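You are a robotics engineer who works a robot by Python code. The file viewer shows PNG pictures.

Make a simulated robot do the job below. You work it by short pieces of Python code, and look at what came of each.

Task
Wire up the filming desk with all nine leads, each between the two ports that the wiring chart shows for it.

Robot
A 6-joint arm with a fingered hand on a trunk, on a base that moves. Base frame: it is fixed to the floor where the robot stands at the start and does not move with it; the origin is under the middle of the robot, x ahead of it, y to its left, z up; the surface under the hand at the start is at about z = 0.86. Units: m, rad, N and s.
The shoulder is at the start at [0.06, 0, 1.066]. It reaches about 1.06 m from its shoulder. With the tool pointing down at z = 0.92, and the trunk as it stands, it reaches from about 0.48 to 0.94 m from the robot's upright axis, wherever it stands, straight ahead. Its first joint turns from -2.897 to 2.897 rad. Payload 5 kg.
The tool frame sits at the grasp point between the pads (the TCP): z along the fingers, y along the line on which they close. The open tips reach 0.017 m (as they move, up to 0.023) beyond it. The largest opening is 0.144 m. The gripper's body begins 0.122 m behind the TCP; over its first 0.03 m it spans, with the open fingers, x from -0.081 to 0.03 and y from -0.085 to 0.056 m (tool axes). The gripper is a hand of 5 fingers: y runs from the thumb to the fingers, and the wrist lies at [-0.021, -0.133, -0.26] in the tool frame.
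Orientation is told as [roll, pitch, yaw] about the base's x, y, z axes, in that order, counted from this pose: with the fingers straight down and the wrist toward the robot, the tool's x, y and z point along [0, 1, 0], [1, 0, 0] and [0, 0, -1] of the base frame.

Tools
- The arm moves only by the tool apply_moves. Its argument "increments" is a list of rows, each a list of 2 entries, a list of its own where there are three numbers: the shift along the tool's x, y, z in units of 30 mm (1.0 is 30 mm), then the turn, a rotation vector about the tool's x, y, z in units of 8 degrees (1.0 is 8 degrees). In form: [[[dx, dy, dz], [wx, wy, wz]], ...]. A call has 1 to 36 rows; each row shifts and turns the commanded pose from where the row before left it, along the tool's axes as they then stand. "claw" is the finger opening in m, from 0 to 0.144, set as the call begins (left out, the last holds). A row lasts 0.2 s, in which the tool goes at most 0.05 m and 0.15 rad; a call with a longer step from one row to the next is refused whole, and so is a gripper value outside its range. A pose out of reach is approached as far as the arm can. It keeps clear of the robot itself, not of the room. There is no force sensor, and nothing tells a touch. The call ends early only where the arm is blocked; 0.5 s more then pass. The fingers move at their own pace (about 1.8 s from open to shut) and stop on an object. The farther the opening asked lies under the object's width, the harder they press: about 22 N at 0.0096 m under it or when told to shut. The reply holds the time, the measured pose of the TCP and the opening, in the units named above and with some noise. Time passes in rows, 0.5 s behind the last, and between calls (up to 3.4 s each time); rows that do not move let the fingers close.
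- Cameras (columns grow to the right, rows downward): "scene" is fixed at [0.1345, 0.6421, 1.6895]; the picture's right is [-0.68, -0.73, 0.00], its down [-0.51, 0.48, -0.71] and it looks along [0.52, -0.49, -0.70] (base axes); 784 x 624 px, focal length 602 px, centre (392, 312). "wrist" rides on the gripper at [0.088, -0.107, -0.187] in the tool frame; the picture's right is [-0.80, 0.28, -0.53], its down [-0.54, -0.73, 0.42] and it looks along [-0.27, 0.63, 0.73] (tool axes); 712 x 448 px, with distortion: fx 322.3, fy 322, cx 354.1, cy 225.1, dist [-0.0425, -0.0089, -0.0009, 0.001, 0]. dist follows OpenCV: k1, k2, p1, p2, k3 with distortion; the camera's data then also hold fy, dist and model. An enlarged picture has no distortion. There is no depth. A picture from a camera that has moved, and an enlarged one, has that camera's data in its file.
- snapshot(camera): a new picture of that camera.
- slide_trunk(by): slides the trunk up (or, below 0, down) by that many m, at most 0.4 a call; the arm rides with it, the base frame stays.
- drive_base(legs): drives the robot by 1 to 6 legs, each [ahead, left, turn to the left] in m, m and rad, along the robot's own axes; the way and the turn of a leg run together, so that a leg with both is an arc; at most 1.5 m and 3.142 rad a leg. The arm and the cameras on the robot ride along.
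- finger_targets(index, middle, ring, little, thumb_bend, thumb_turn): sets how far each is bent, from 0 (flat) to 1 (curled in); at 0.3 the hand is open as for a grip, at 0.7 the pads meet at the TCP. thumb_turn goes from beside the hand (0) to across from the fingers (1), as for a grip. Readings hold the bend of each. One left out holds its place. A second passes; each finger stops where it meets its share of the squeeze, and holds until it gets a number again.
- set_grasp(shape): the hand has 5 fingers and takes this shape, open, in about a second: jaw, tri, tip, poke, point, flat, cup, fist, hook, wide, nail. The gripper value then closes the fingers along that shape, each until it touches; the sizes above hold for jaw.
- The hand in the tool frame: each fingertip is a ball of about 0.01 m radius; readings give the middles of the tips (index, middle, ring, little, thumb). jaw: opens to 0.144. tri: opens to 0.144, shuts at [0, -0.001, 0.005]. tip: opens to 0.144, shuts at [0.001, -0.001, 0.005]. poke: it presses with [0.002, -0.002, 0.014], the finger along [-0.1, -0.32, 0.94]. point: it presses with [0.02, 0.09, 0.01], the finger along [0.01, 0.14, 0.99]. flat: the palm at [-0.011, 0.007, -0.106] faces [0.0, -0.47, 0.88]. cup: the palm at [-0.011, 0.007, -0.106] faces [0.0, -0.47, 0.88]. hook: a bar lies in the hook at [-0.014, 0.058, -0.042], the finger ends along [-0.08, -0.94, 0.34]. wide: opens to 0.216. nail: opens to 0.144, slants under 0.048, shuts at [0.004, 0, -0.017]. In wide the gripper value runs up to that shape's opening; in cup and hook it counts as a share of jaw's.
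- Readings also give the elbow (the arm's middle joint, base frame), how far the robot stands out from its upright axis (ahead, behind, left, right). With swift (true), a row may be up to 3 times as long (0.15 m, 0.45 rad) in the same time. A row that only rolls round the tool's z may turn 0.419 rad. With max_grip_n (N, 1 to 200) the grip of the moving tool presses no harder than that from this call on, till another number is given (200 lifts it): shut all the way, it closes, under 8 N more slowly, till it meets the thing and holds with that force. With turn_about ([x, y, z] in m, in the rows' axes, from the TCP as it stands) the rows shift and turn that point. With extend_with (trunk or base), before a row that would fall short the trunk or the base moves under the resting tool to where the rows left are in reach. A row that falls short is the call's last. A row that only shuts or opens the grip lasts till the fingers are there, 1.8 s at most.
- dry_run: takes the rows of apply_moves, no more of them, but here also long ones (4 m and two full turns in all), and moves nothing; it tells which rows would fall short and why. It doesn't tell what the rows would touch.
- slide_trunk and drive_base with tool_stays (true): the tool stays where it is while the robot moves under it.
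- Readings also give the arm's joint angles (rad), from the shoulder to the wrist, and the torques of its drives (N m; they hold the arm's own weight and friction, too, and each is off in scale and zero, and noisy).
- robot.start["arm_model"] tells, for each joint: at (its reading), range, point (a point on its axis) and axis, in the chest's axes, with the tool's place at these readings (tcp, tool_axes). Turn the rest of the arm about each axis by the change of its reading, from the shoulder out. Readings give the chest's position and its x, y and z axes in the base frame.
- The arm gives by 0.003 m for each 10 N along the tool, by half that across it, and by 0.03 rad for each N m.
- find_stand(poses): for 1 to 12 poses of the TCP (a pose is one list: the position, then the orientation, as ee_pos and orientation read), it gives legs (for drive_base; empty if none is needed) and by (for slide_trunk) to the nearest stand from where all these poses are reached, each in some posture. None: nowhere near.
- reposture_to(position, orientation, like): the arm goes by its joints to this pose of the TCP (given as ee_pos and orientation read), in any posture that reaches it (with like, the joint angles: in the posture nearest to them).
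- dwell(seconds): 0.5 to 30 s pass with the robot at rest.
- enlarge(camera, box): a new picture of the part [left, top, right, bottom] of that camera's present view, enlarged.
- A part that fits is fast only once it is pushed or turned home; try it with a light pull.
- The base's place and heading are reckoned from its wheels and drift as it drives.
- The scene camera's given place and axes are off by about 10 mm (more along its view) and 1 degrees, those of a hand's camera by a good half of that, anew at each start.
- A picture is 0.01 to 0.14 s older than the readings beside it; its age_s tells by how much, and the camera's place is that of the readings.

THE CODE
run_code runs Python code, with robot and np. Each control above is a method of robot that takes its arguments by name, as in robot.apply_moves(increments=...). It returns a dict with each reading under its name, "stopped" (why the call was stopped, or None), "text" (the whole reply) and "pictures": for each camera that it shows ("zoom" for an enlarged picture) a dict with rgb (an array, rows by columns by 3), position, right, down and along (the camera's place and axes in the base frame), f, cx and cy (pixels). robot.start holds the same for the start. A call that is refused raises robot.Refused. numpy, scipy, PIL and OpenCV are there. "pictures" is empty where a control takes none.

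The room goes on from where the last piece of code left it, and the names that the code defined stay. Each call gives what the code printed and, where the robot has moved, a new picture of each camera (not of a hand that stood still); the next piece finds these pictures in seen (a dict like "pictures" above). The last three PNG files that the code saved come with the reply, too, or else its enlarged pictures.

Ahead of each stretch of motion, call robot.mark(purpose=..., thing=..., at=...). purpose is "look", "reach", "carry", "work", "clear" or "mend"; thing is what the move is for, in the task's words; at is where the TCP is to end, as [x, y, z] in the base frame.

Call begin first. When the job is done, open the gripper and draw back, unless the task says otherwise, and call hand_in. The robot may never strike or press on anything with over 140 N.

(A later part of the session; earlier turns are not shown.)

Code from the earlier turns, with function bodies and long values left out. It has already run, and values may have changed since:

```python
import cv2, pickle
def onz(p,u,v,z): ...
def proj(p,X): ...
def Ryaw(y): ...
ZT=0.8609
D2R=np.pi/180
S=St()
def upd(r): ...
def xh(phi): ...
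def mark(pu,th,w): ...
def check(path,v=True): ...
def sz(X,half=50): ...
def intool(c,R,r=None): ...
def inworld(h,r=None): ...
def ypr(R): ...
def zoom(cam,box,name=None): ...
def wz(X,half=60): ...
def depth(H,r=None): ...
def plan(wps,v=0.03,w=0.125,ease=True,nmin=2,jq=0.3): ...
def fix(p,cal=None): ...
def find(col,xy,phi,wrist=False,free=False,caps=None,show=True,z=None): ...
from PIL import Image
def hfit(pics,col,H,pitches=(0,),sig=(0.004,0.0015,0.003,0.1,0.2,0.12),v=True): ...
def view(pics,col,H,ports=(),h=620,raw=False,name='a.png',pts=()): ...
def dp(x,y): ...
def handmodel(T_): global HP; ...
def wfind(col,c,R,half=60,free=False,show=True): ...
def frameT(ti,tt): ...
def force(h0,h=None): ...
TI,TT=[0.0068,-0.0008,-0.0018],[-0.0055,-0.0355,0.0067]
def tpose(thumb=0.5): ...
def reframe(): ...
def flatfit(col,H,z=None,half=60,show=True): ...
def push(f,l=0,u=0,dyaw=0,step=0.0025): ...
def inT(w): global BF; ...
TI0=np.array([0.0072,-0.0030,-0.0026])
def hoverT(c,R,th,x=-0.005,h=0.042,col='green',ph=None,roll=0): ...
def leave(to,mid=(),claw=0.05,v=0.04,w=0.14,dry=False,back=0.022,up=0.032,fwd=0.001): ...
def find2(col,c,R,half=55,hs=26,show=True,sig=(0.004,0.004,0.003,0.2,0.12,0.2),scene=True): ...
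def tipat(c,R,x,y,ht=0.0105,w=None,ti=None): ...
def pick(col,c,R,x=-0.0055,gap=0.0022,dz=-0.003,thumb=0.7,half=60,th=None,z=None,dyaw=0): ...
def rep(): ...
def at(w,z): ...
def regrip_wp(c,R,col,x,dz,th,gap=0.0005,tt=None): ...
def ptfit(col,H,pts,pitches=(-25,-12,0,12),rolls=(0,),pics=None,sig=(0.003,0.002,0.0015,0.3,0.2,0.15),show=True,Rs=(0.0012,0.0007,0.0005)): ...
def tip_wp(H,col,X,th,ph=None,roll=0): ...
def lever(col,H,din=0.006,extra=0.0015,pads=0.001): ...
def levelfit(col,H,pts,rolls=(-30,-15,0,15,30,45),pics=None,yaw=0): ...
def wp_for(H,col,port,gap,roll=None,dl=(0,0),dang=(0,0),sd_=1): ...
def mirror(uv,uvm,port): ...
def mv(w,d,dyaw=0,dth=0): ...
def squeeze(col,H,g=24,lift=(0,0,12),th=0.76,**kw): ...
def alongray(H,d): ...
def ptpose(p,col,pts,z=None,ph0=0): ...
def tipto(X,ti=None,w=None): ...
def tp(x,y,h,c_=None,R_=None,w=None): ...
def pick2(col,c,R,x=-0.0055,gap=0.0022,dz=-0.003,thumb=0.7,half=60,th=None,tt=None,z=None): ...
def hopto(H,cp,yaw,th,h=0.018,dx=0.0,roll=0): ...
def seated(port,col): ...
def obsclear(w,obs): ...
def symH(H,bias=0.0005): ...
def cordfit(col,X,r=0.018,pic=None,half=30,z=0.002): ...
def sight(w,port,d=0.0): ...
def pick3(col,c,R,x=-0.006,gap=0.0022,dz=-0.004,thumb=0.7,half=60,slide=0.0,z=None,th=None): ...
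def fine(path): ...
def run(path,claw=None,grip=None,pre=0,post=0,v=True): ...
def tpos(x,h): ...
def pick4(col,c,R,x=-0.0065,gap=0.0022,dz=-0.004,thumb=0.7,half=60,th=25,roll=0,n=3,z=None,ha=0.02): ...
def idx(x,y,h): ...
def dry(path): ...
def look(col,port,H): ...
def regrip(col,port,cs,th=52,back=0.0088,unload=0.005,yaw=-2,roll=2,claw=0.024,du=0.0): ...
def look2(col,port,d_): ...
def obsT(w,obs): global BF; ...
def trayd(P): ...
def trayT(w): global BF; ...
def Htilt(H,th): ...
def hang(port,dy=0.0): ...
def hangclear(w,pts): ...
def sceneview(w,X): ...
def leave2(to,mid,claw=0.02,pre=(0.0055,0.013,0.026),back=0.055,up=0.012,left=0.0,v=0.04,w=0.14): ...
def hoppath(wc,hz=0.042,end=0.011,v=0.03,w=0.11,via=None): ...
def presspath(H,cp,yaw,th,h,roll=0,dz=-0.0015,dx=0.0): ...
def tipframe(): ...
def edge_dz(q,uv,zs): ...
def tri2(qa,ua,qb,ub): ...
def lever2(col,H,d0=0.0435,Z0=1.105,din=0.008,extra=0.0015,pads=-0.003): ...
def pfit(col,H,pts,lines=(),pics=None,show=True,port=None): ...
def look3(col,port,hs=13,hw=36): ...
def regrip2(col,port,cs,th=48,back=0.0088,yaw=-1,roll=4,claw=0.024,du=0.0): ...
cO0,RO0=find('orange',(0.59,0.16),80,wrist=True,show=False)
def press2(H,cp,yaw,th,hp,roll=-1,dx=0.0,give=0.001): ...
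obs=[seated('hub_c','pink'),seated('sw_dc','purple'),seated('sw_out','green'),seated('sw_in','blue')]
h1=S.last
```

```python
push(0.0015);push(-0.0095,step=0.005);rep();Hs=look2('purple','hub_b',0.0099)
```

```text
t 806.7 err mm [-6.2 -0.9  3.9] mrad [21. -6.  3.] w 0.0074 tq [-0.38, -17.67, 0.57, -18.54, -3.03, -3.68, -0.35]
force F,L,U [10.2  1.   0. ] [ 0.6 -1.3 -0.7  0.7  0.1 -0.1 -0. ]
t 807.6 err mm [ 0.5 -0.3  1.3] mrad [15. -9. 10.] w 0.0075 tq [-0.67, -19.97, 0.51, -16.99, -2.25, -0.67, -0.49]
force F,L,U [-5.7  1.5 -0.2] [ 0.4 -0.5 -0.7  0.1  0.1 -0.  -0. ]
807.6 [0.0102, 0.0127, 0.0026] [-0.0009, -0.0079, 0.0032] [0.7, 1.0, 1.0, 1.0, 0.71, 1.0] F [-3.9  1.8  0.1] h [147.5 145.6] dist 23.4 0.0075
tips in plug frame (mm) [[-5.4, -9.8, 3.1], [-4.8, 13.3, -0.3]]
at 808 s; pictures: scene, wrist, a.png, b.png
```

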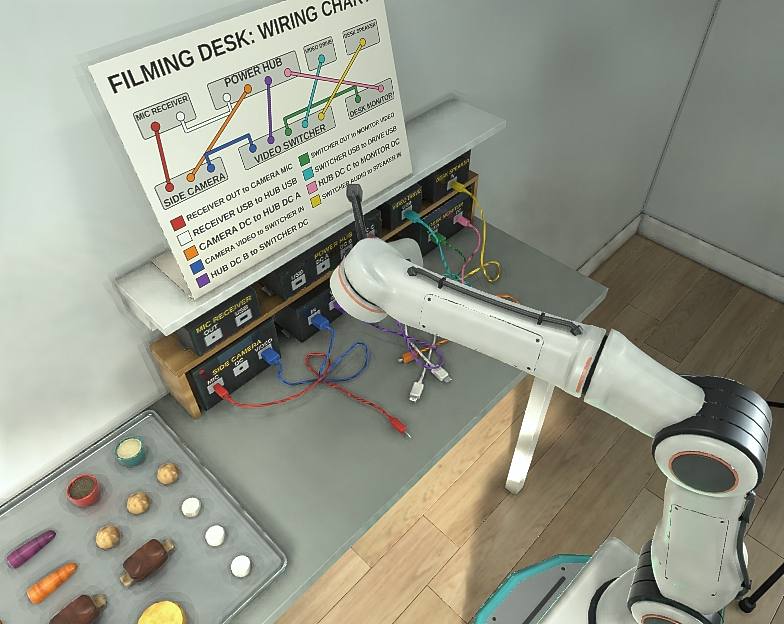

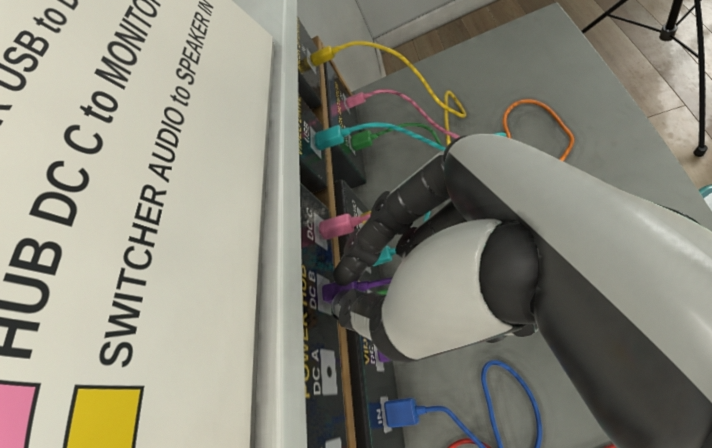

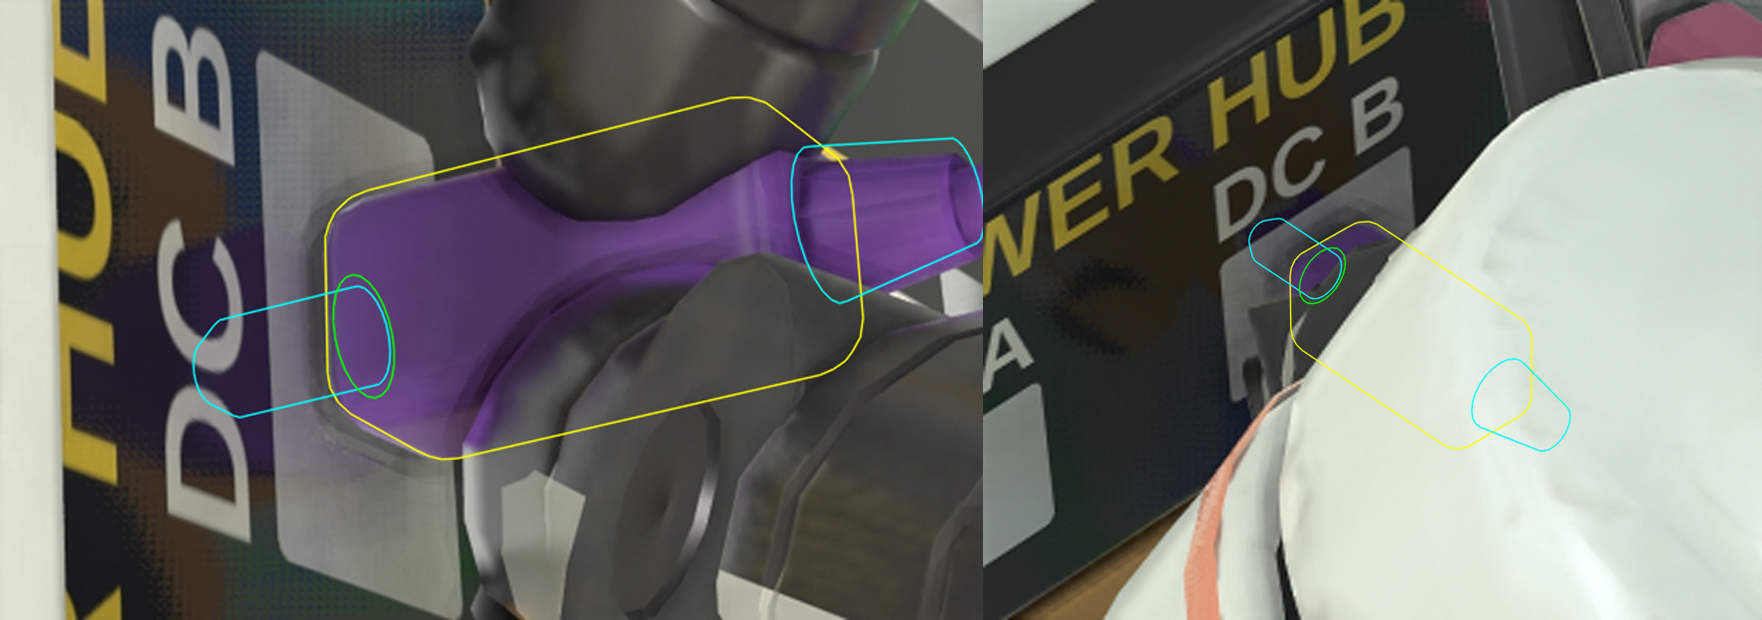

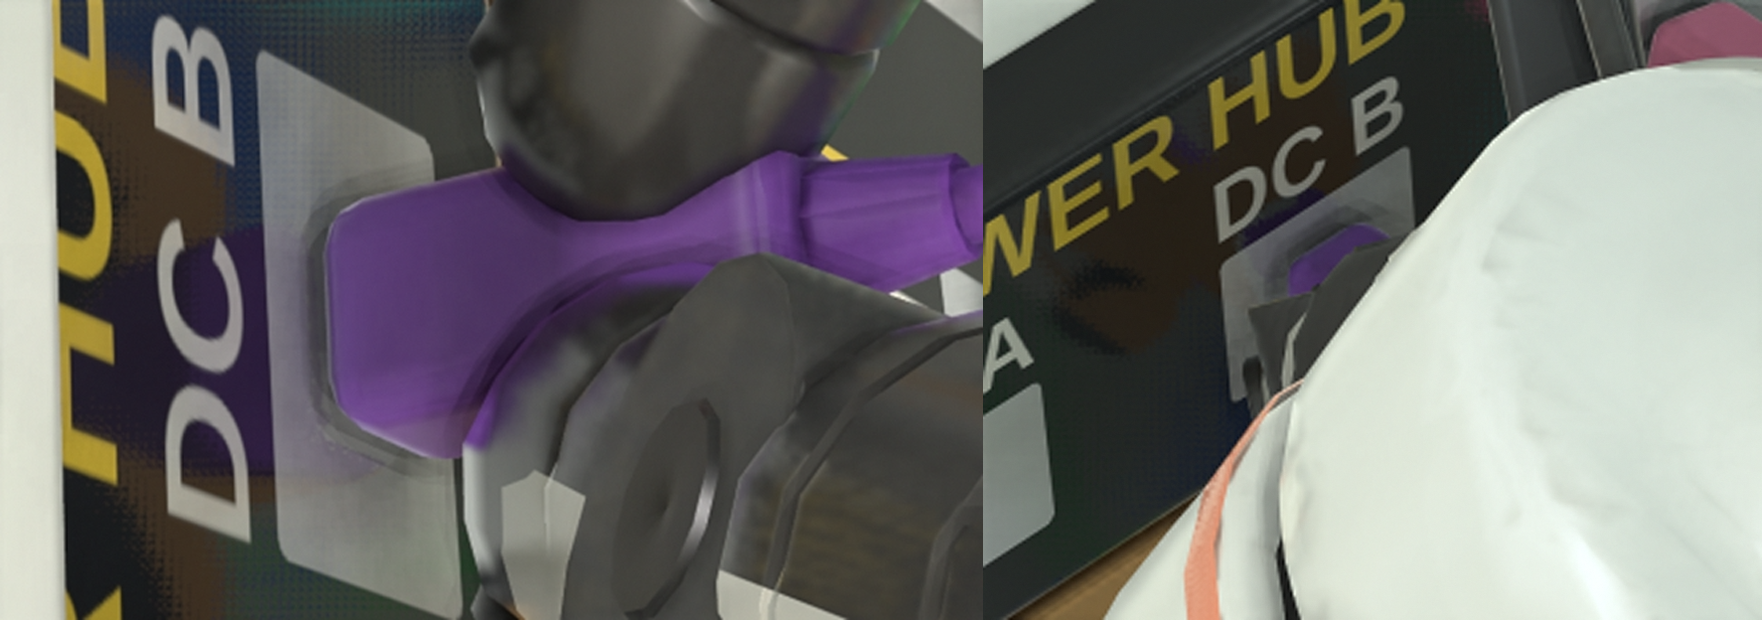

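```python
p=zoom('scene',[340,290,490,430]);Image.fromarray(cv2.resize(p['rgb'],None,fx=1.6,fy=1.6,interpolation=cv2.INTER_CUBIC)).save('a.png')
```

```text
at 808 s; pictures: a.png
```

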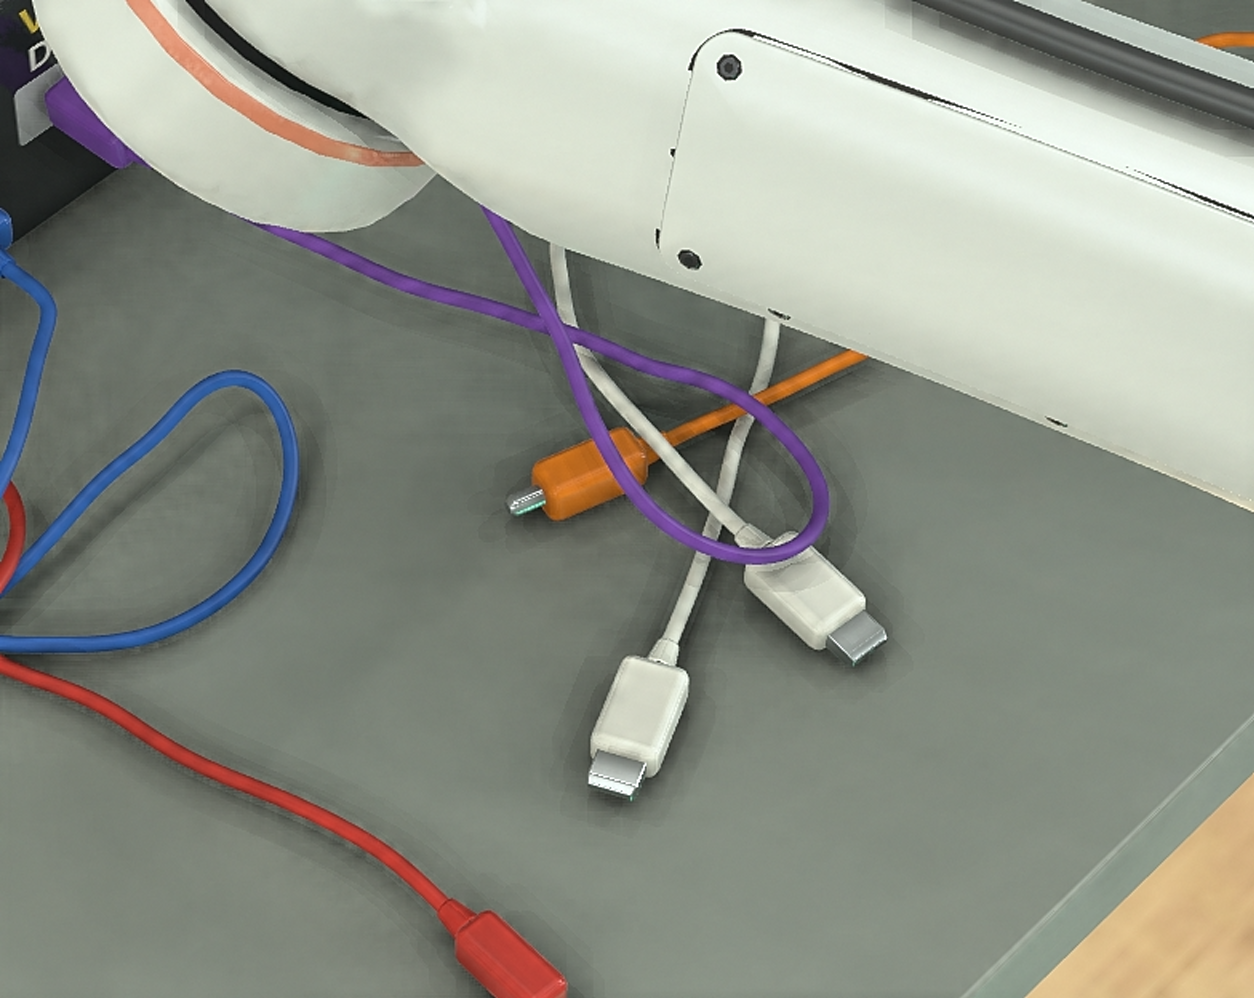

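```python
cO0,RO0=find('orange',cO0[:2],78,show=False)
to=inT(hoverT(cO0,RO0,22,col='orange',h=0.075,x=-0.022,roll=3));print(to,S.w)
push(0.006)
mid=[np.r_[[0.63,0.135,1.005],S.w[3:]+(to[3:]-S.w[3:])*0.45]]
path=leave2(to,mid,back=0.055,up=0.012,left=0.002);b=check(path[2:]);print([min(o[1] for o in obsclear(a,obs[:1])) for a in path[:8]])
if dry(path):
    mark('clear',S.thing,path[4]);run(path[:5],claw=0.02,grip=10)
    S.thing='orange lead';mark('reach',S.thing,to);run(path[5:])
    frameT(TI,TT);handmodel(True);tpose(0.55)
    pics=[wz(cO0,110),sz(cO0,50)];view(pics,'orange',intool(cO0,RO0))
```

```text
orange [0.5915 0.1618 0.8678] [74.6 -0.  -0. ] d 0.162
[ 0.6057  0.1351  0.9297 86.0358 24.3124  1.     11.4633] [ 0.7353  0.16    1.0073  0.1676 56.5168  1.     -3.716 ]
t 808.5 err mm [-5.1 -1.   3.7] mrad [21. -7.  7.] w 0.0075 tq [-1.43, -18.52, 0.79, -18.39, -3.14, -2.74, -0.38]
force F,L,U [4.7 1.3 1. ] [-0.4 -0.4 -0.4  0.7 -0.1 -0.  -0.1]
rows 16 clear rack/shelf/chart/table [0.026 0.037 0.057 0.065] [(0, 1), (0, 6), (0, 6), (15, 2)] lim 0.64 q6 1.23 dq 0.24 err 0.0000 [ 0.18  0.07  1.45 -0.32  1.52  0.03]
[0.0144, 0.0151, 0.0201, 0.0266, 0.0367, 0.0371, 0.0373, 0.038]
dry: every row is in reach
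t 810.1 err mm [-3.8 -2.3  1.4] mrad [15. -8. 10.] w 0.0205 tq [0.03, -15.32, 0.48, -18.43, -2.89, -1.49, -0.35]
t 813.2 err mm [-1.5 -2.2  0.2] mrad [16. -0. 10.] w 0.0205 tq [-0.23, -19.38, 0.99, -18.27, 0.56, -0.92, -0.28]
t 814.4 [0.0051, -0.0002, -0.0011] [-0.0017, -0.0379, 0.0031]
at 814 s; pictures: scene, wrist, a.png
```

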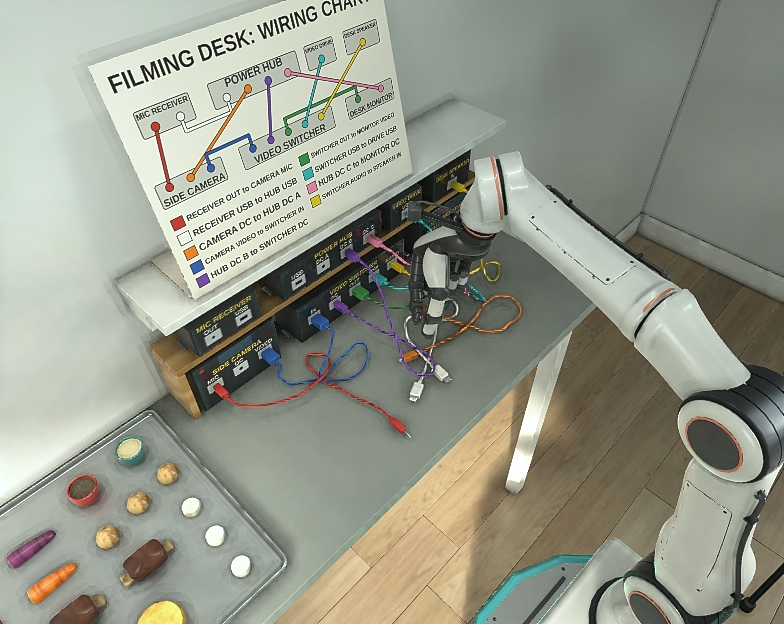

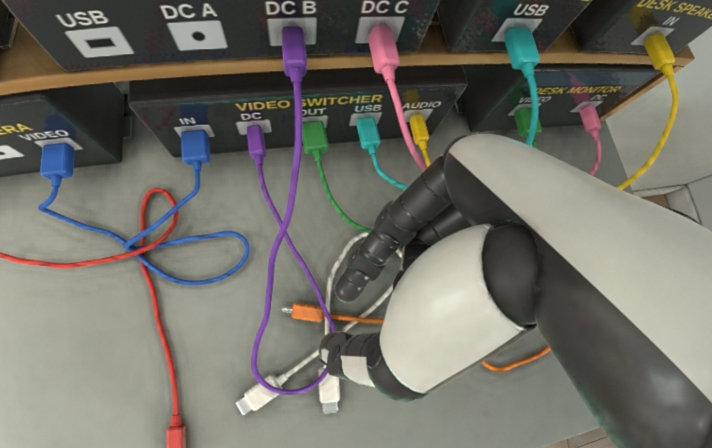

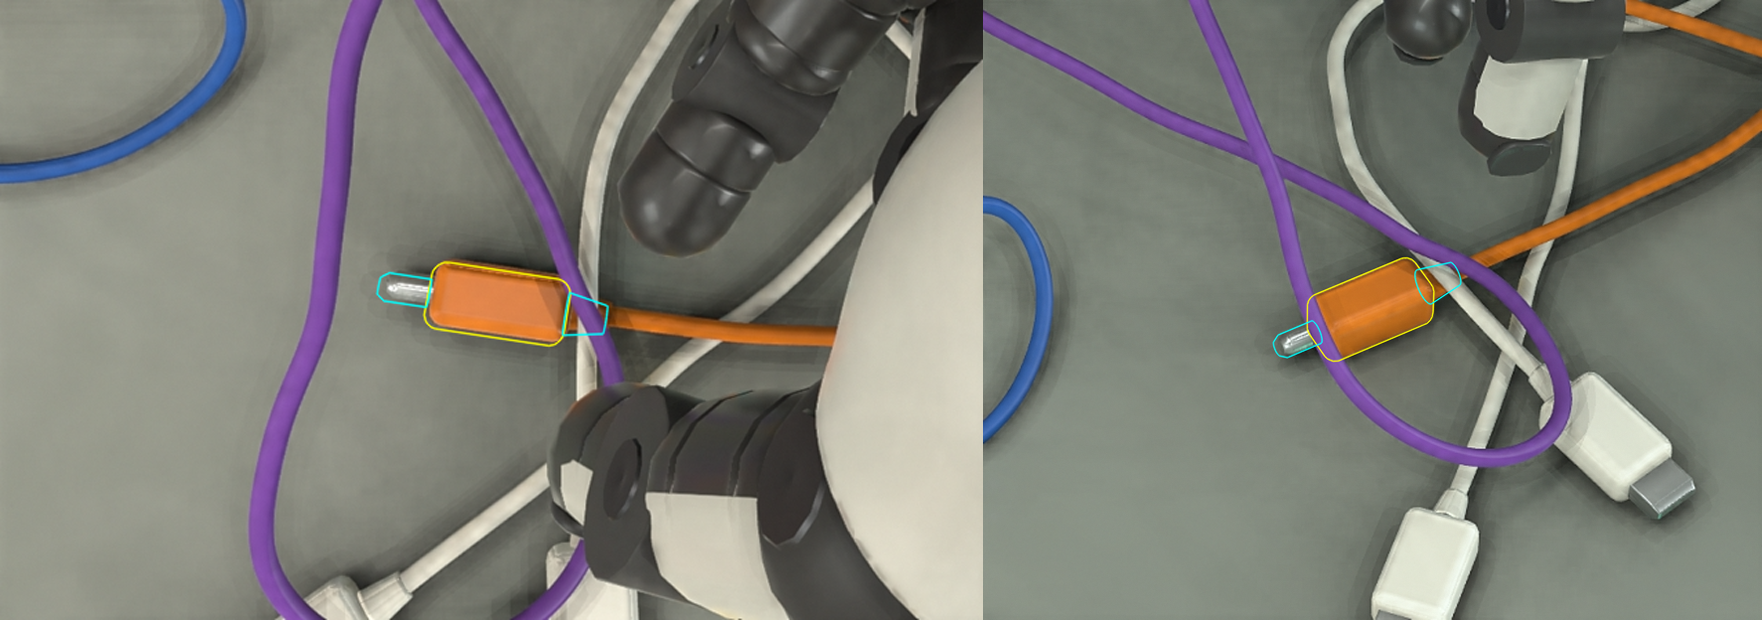

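```python
def cord3(pw,ps):
    "points of a cord picked in the wrist view, matched with its polyline in the scene view (composite coordinates)"
    Pw,Ps=fix(S.pics[0]),fix(S.pics[1]);L=np.array([dp(*u)[1] for u in ps]);L=np.vstack([np.linspace(a,b,40) for a,b in zip(L[:-1],L[1:])]);out=[]
    for u in pw:
        uv=dp(*u)[1];X=np.array([onz(Pw,uv[0],uv[1],ZT+h) for h in np.arange(0,0.12,0.0005)]);U=np.array([proj(Ps,x) for x in X])
        d=np.linalg.norm(U[:,None]-L[None],axis=2).min(1);out.append(X[d.argmin()])
    return np.array(out)
c,R=wfind('orange',cO0,RO0,show=False);c[2]=ZT+0.0066;R=Ryaw(ypr(R)[0]*D2R);S.pics=pics;view(pics,'orange',intool(c,R))
rel=lambda X:np.c_[((X-c)@R)[:,:2],X[:,2]-ZT].round(4)*1000
lo=cord3([(450,45),(510,145),(550,215),(585,305),(612,375)],[(1000,25),(1100,85),(1200,135),(1300,177),(1380,215),(1455,260),(1520,310),(1552,360),(1562,410)])
hi=cord3([(355,30),(335,170),(322,300),(285,410),(260,510)],[(1200,0),(1235,85),(1265,160),(1295,270),(1320,340),(1370,415),(1440,452),(1510,455)])
wh=cord3([(650,50),(600,150),(588,240),(585,370)],[(1370,5),(1338,50),(1342,130),(1375,195),(1430,262),(1480,315),(1540,375)])
print(rel(lo),rel(hi),rel(wh),sep='\n')
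```

```text
fit d [-0.5 -0.   0.6] [-0.1  0.  -0.1] +- [0.2 0.1 1.3] [1.1 1.1 0.5] n [115, 55] rms 0.11
orange [0.592  0.1609 0.8684] h 7.1 [74.4  0.  -0.1]
tips in plug frame [[-25.2, -18.9, 65.6], [-21.8, 18.5, 74.3]]
[[ 18.9 -46.   29. ]
 [  4.  -29.2  24.5]
 [ -6.2 -17.4  20.5]
 [-16.1  -1.6  17. ]
 [-24.   10.9  11.5]]
[[ 29.1 -36.   90.5]
 [ 28.1 -15.4  86.5]
 [ 28.    3.6  69. ]
 [ 31.2  21.5  58.5]
 [ 32.6  37.8  51.5]]
[[-20.2 -52.5  24.5]
 [-14.  -32.   16.5]
 [-14.8 -14.2  12. ]
 [-18.7  10.8   9. ]]
at 814 s; pictures: a.png
```

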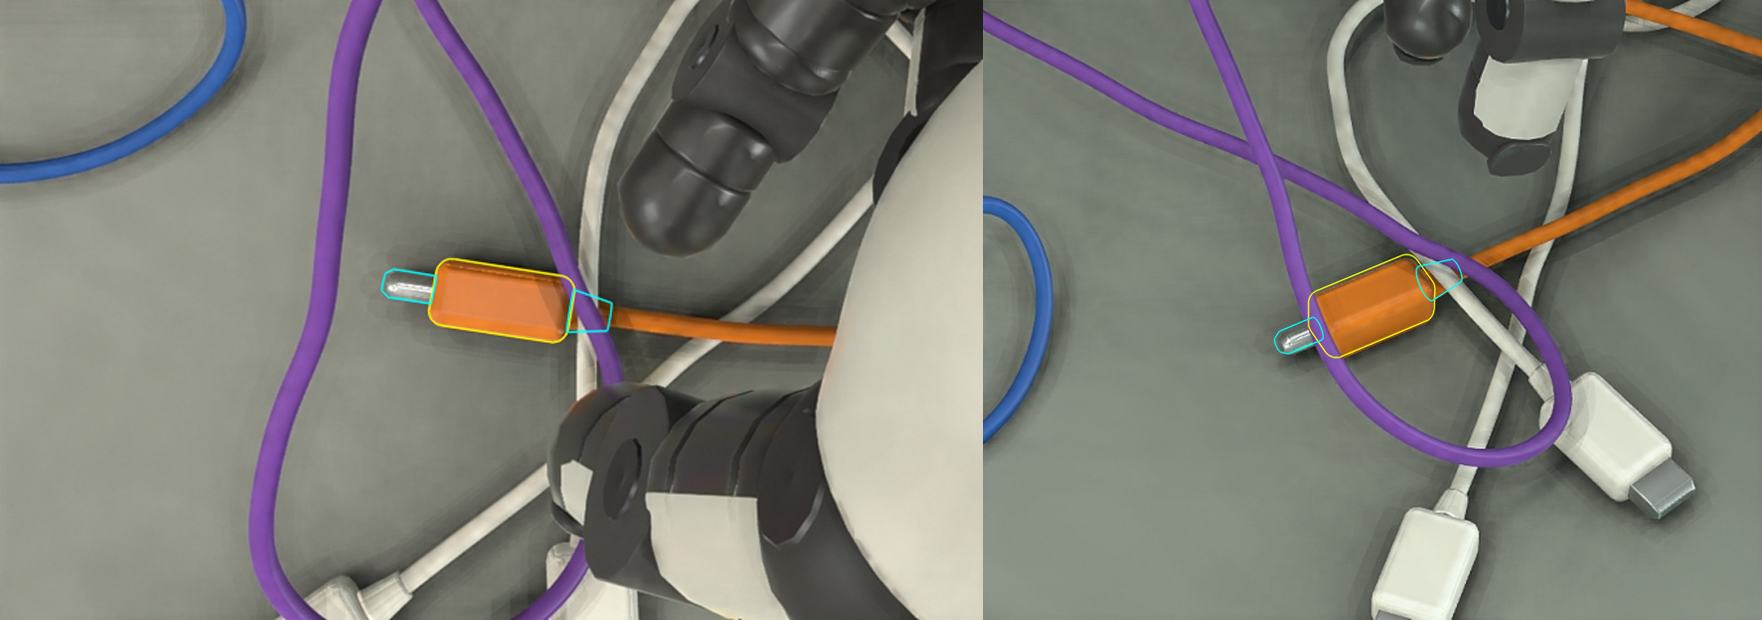

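```python
cO0,RO0=c.copy(),R.copy()
def padat(c,R,x,y,h,th=24,roll=4.5,ph=None,ti=None):
    "way point with the index pad at x,y of the plug's frame, h over the desk"
    w=S.w.copy();ph=ypr(R)[0] if ph is None else ph;w[3]=ph+360*round((S.w[3]-ph)/360);w[4]=th;w[6]=roll
    w=tipat(c,R,x,y,w=w,ti=ti);w[2]+=h-0.0093;return w
wps=[padat(c,R,x/1000,-0.021,h/1000,ti=TI0,th=23) for x,h in((-5,49),(16,41),(27,35),(30,24),(28,13))]
path=plan(wps,v=0.014);check(path);S.h0=S.last
mark('reach',S.thing,path[-1]);run(path);rep()
H=intool(c,R);depth(H);pics=[wz(c,95),sz(c,45)];view(pics,'orange',H)
```

```text
rows 9 clear rack/shelf/chart/table [0.062 0.074 0.082 0.009] [(6, 4), (7, 18), (8, 18), (8, 2)] lim 1.01 q6 1.36 dq 0.04 err 0.0000 [ 0.08  0.11  1.55 -0.27  1.36  0.18]
t 816.5 err mm [-2.7  0.   0.5] mrad [13. -5.  8.] w 0.0235 tq [0.42, -20.92, 0.9, -17.94, 0.31, -0.81, -0.17]
816.5 [0.007, -0.0035, -0.0025] [-0.002, -0.0394, 0.0046] [0.74, 1.0, 1.0, 1.0, 0.6, 1.0] F [-0.4 -0.7  1.2] h [15.2 20.8] dist 37.7 0.0235
tips in plug frame (mm) [[29.9, -18.7, 8.6], [32.2, 18.5, 14.2]]
at 817 s; pictures: scene, wrist, a.png
```

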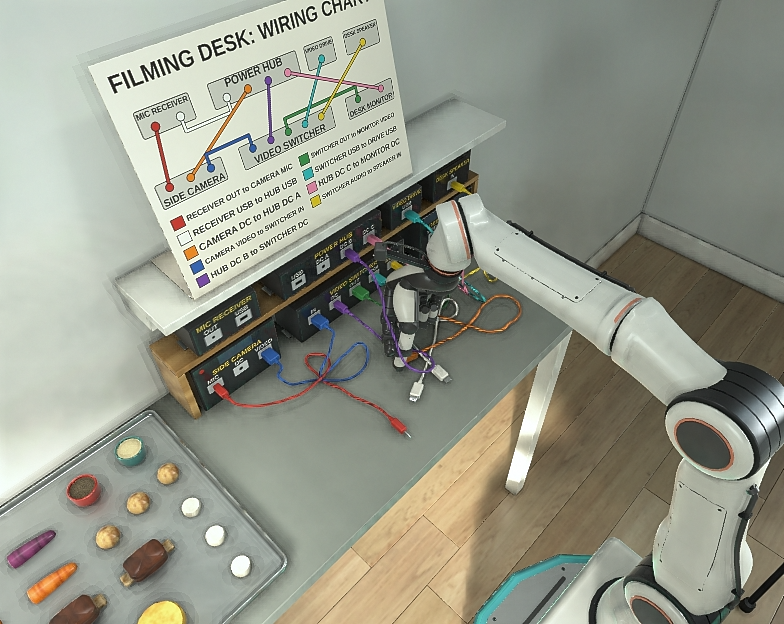

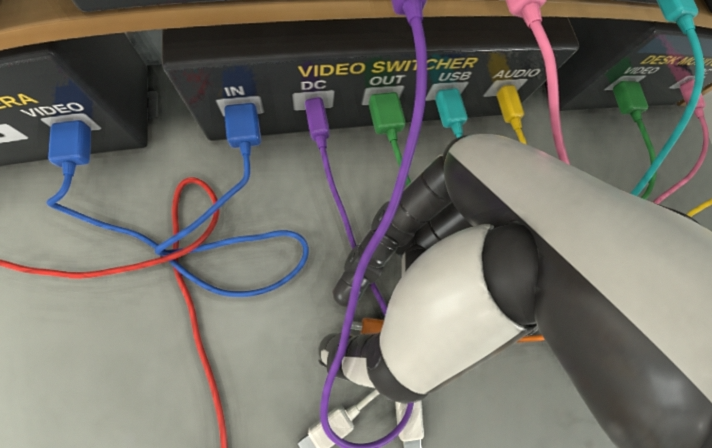

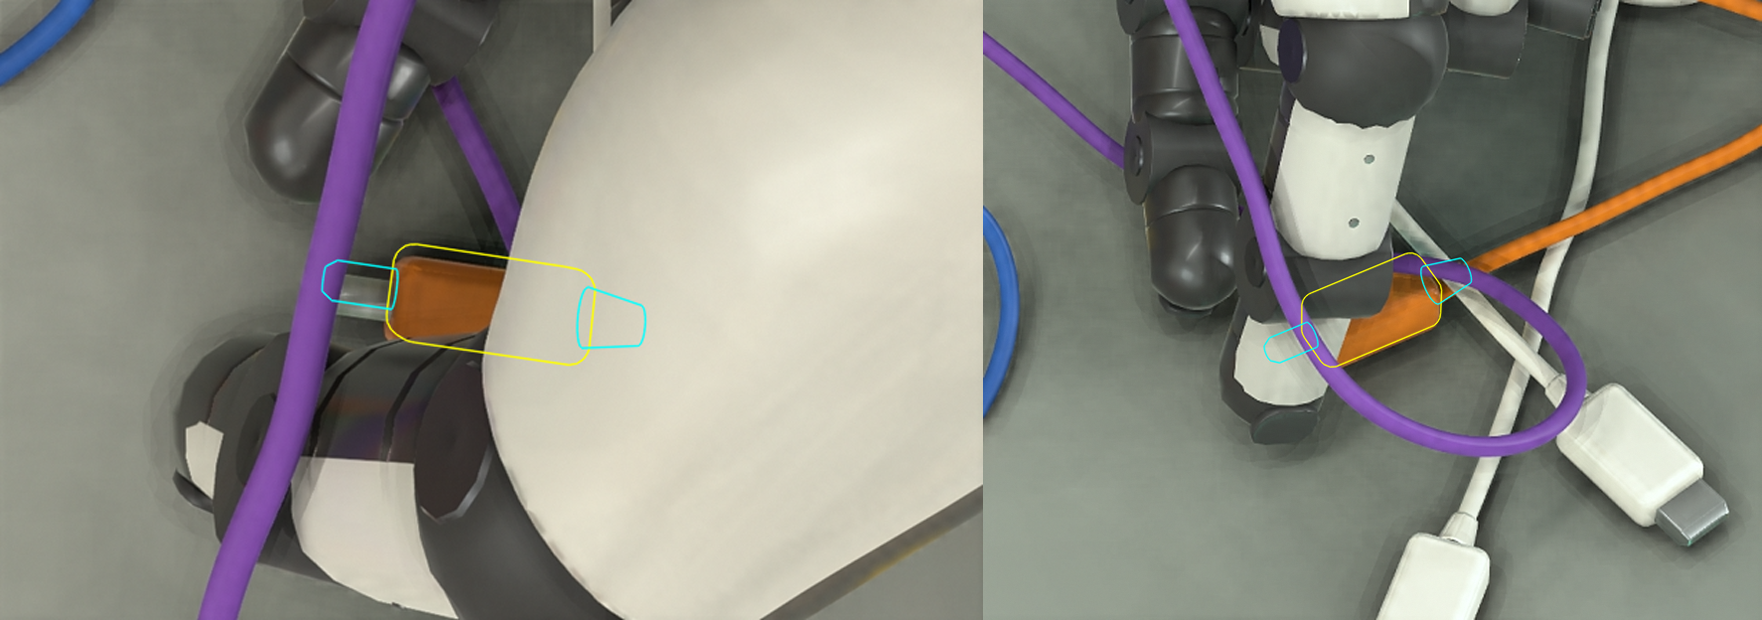

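```python
c=c+0.0016*xh(74.4+90)
wps=[padat(c,R,x/1000,y/1000,h/1000,th=24) for x,y,h in((16,-19.5,13),(3,-19.2,12.2),(-6,-18.8,10.5),(-8.3,-18.4,6.8))]
path=plan(wps,v=0.009);check(path);S.h0=S.last
run(path);rep()
H=flatfit('orange',intool(c,R),half=75)
```

```text
rows 7 clear rack/shelf/chart/table [0.064 0.076 0.084 0.002] [(0, 4), (0, 18), (0, 18), (6, 2)] lim 0.96 q6 1.34 dq 0.02 err 0.0000 [ 0.17  0.08  1.6  -0.21  1.34  0.09]
t 818.4 err mm [-0.4 -0.1  1.7] mrad [14. -6. 12.] w 0.0228 tq [0.04, -19.04, 0.86, -16.53, -0.14, -0.42, -0.32]
818.4 [0.0071, -0.0036, -0.0025] [-0.002, -0.0394, 0.0046] [0.74, 1.0, 1.0, 1.0, 0.6, 1.0] F [-2.   0.2 -2.9] h [ 9.8 15.3] dist 37.6 0.0228
fit d [-0.  -0.   0.2] [-0.7 -0.1 -0.1] +- [0.2 0.1 1.1] [1.1 1.6 0.5] n [92, 60] rms 0.09
orange [0.5914 0.1565 0.8681] h 6.9 [75.8 -0.1 -1. ]
tips in plug frame (mm) [[-3.8, -18.4, 2.6], [-0.8, 18.6, 8.8]]
tilt 24.8
at 818 s; pictures: scene, wrist, a.png
```

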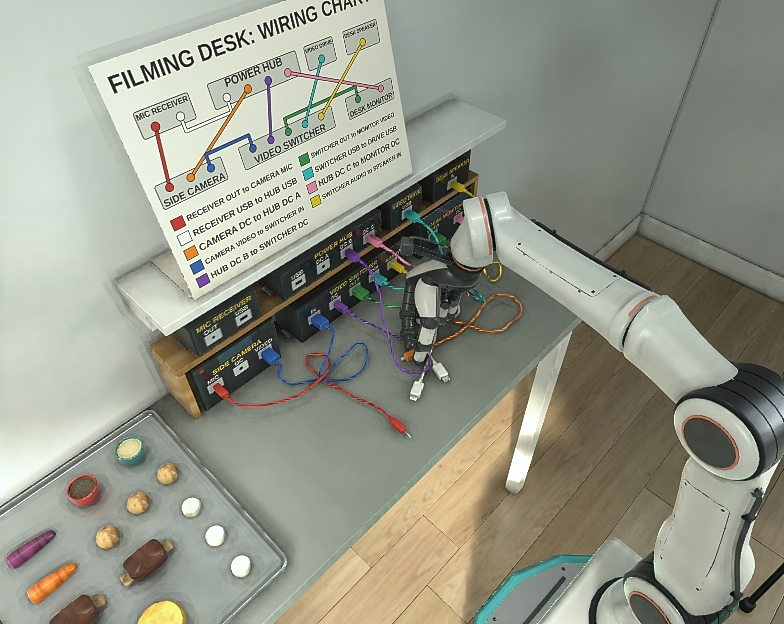

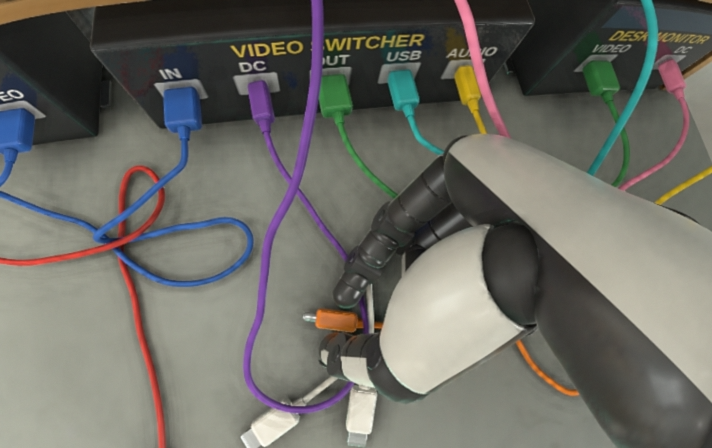

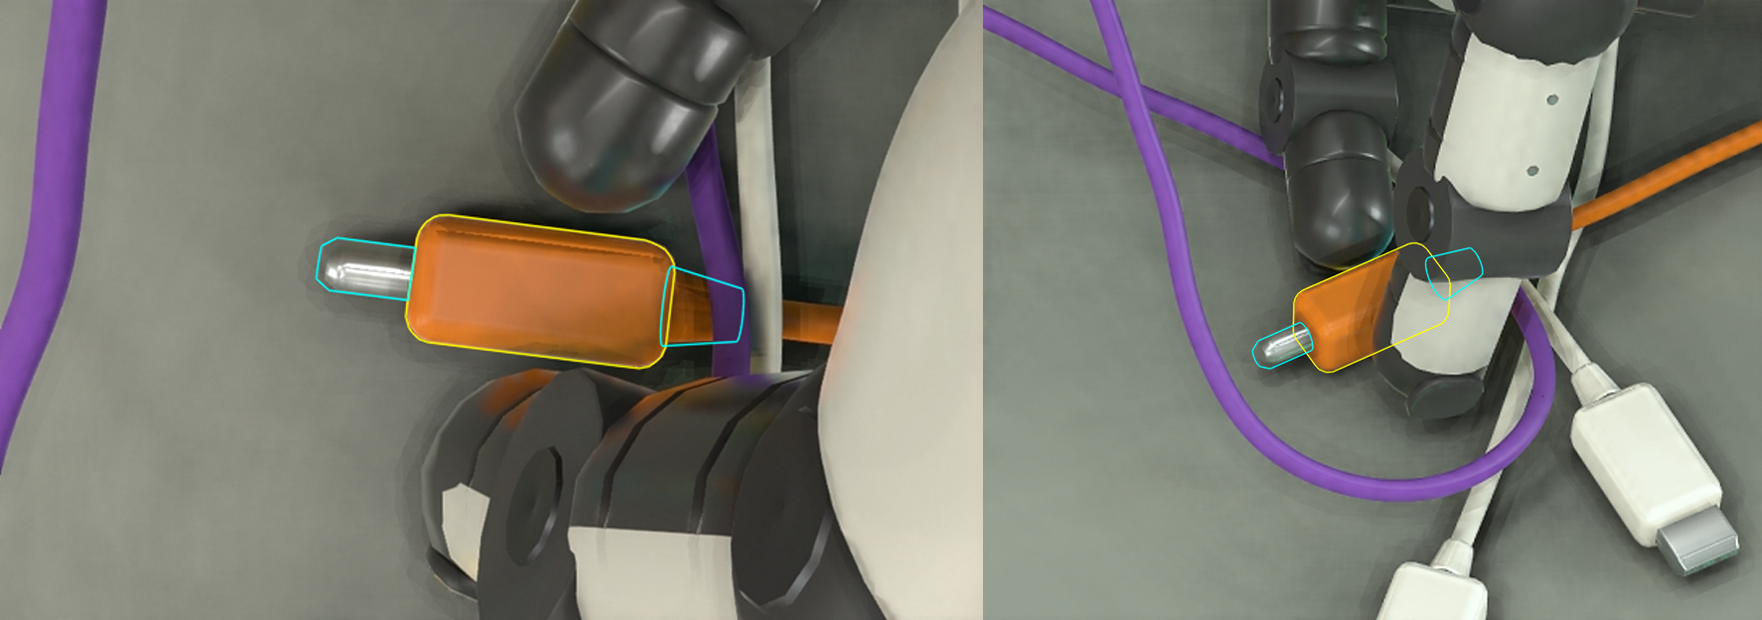

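```python
c,R=inworld(H);d=-0.0042*xh(75.8)+0.0004*xh(165.8)
w=S.w.copy();w[:3]+=d;w[2]-=0.0004;run([(S.w+w)/2,w]);rep()
r=robot.finger_targets(thumb_bend=0.7);upd(r);rep()
H=flatfit('orange',intool(c-0.002*xh(165.8)+d/3,Ryaw(80*D2R)),half=70)
```

```text
t 819.3 err mm [ 0.1 -0.3  1.6] mrad [13. -4. 12.] w 0.0219 tq [-0.29, -19.36, 0.94, -17.76, 0.09, -0.7, -0.22]
819.3 [0.0086, -0.0053, -0.0042] [-0.002, -0.0394, 0.0046] [0.75, 1.0, 1.0, 1.0, 0.6, 1.0] F [-0.2  0.2 -1.7] h [11.9 14.9] dist 36.8 0.0219
820.7 [0.0074, -0.0026, -0.0011] [-0.003, -0.0285, 0.0068] [0.74, 1.0, 1.0, 1.0, 0.69, 1.0] F [ 1.  -0.5 -7. ] h [8.6 9. ] dist 29.0 0.0142
fit d [-0.2 -0.2  0.1] [-0.1  0.2  0.2] +- [0.2 0.1 1.1] [1.6 1.7 0.6] n [85, 57] rms 0.12
orange [0.5951 0.1523 0.8681] h 6.9 [72.3  0.2 -0. ]
tips in plug frame (mm) [[-3.3, -13.9, 1.7], [-5.0, 15.0, 2.1]]
tilt 24.9
at 821 s; pictures: scene, wrist, a.png
```

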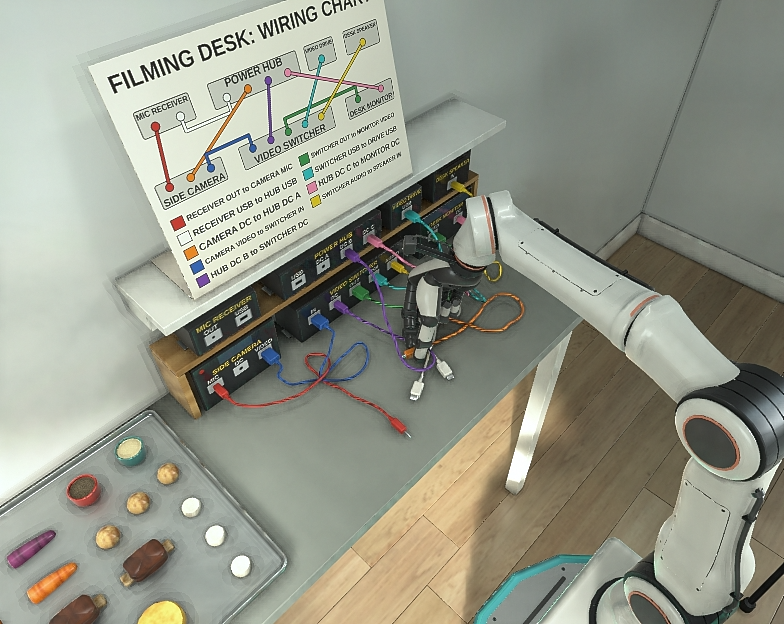

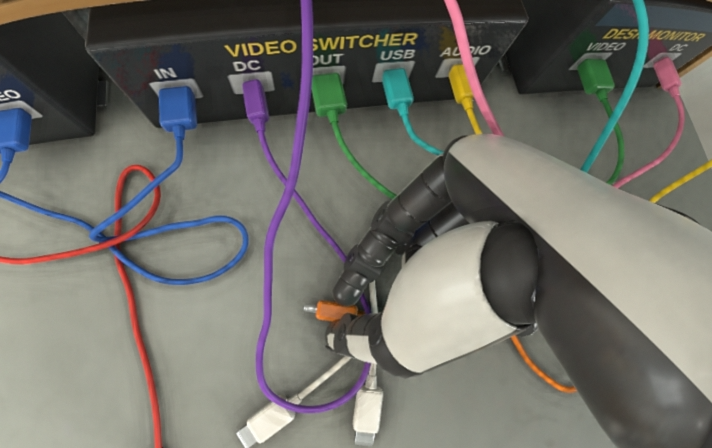

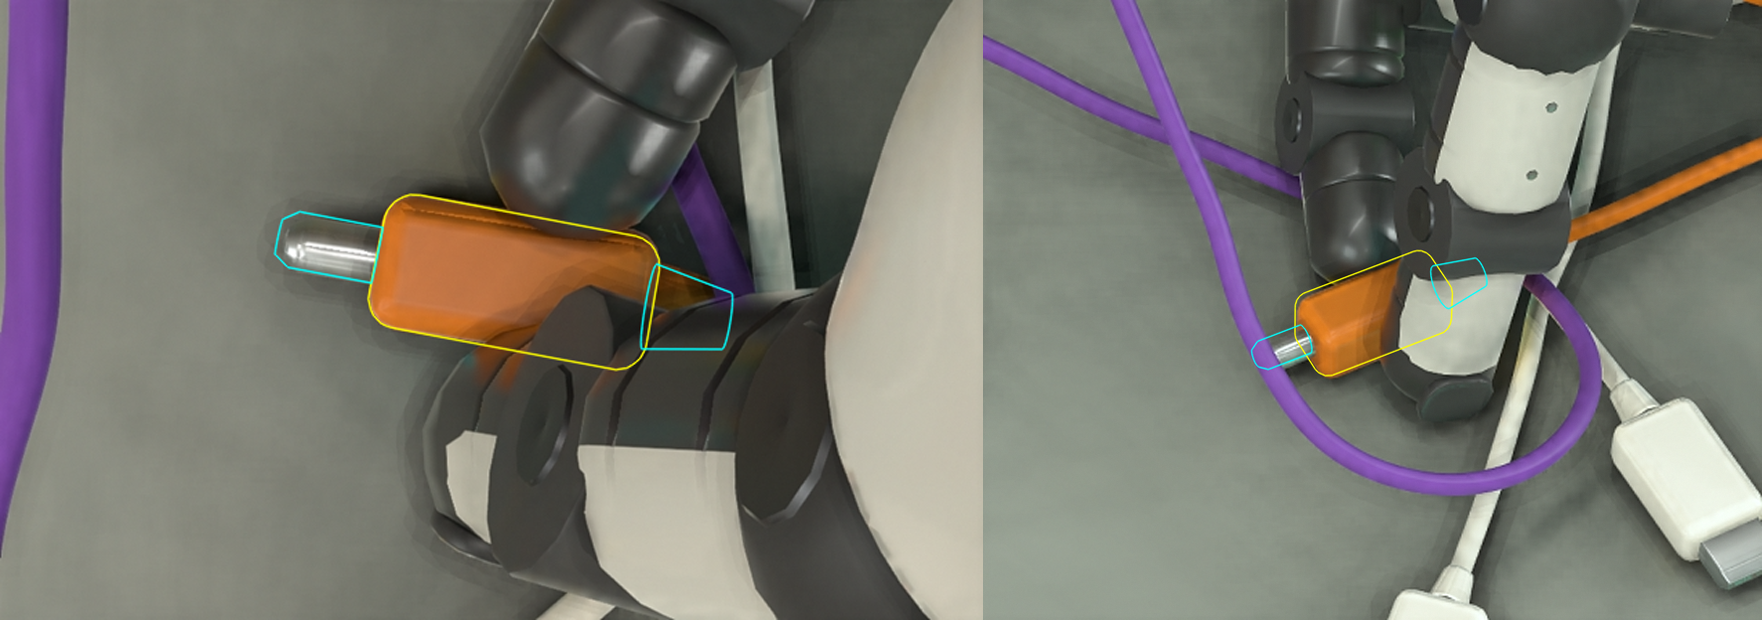

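```python
reframe();cW1,RW1=find('white',(0.532,0.203),117,show=False);Image.fromarray(np.hstack(S.ims)).save('b.png')
yw=ypr(RW1)[0];wc=hopto(H,cW1,yw-8,34,h=0.036,roll=-1,dx=0.0);wc[:3]+=0.020*xh(yw);print(wc)
w0=S.w.copy();first=[mv(w0,[0,0,3]),mv(w0,[1,2,8])];S.w=first[-1]
a=w0+(wc-w0)*0.1;a[2]=ZT+0.05;b_=w0+(wc-w0)*0.5;b_[2]=ZT+0.088;c_=w0+(wc-w0)*0.97;c_[2]=ZT+0.07;c_[:3]+=0.006*xh(yw)
path=first+plan([a,b_,c_,wc],v=0.02,w=0.1);S.w=w0;check(path)
if dry(path):
    mark('work',S.thing,wc);run(path);rep()
    c,R=inworld(H);pics=[wz(c,70),sz(c,36)]
    H=hfit(pics,'orange',H,pitches=(0,-8));view(pics,'orange',H)
```

```text
white [0.5295 0.2075 0.8681] [115.   17.8   0.2] d 0.222
[  0.5211   0.2256   0.8972 110.5804  34.       1.      -1.    ]
rows 14 clear rack/shelf/chart/table [0.077 0.09  0.097 0.006] [(1, 4), (1, 18), (1, 18), (0, 9)] lim 0.95 q6 1.35 dq 0.10 err 0.0000 [ 0.15  0.06  1.61 -0.    1.61 -0.62]
dry: every row is in reach
t 824.3 err mm [ 1.8 -2.7  3.5] mrad [23. -4. -3.] w 0.0129 tq [-3.39, -18.3, 0.97, -13.27, 1.43, 2.3, -0.73]
824.3 [0.0066, 0.0033, 0.0004] [-0.0067, -0.0212, 0.0058] [0.72, 1.0, 1.0, 1.0, 0.69, 1.0] F [-11.2   9.3  -4.8] h [36.  35.2] dist 28.4 0.0129
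starts [(0.69, [123.1, -12.6, 3.1]), (0.7, [123.5, -13.0, 2.7])]
plug [0.526  0.2253 0.8955] [123.5 -13.    2.7] tilt in hand 21.4
tips in plug frame (mm) [[-4.9, -14.3, 3.6], [-2.6, 13.9, 0.9]]
at 825 s; pictures: scene, wrist, b.png, a.png
```

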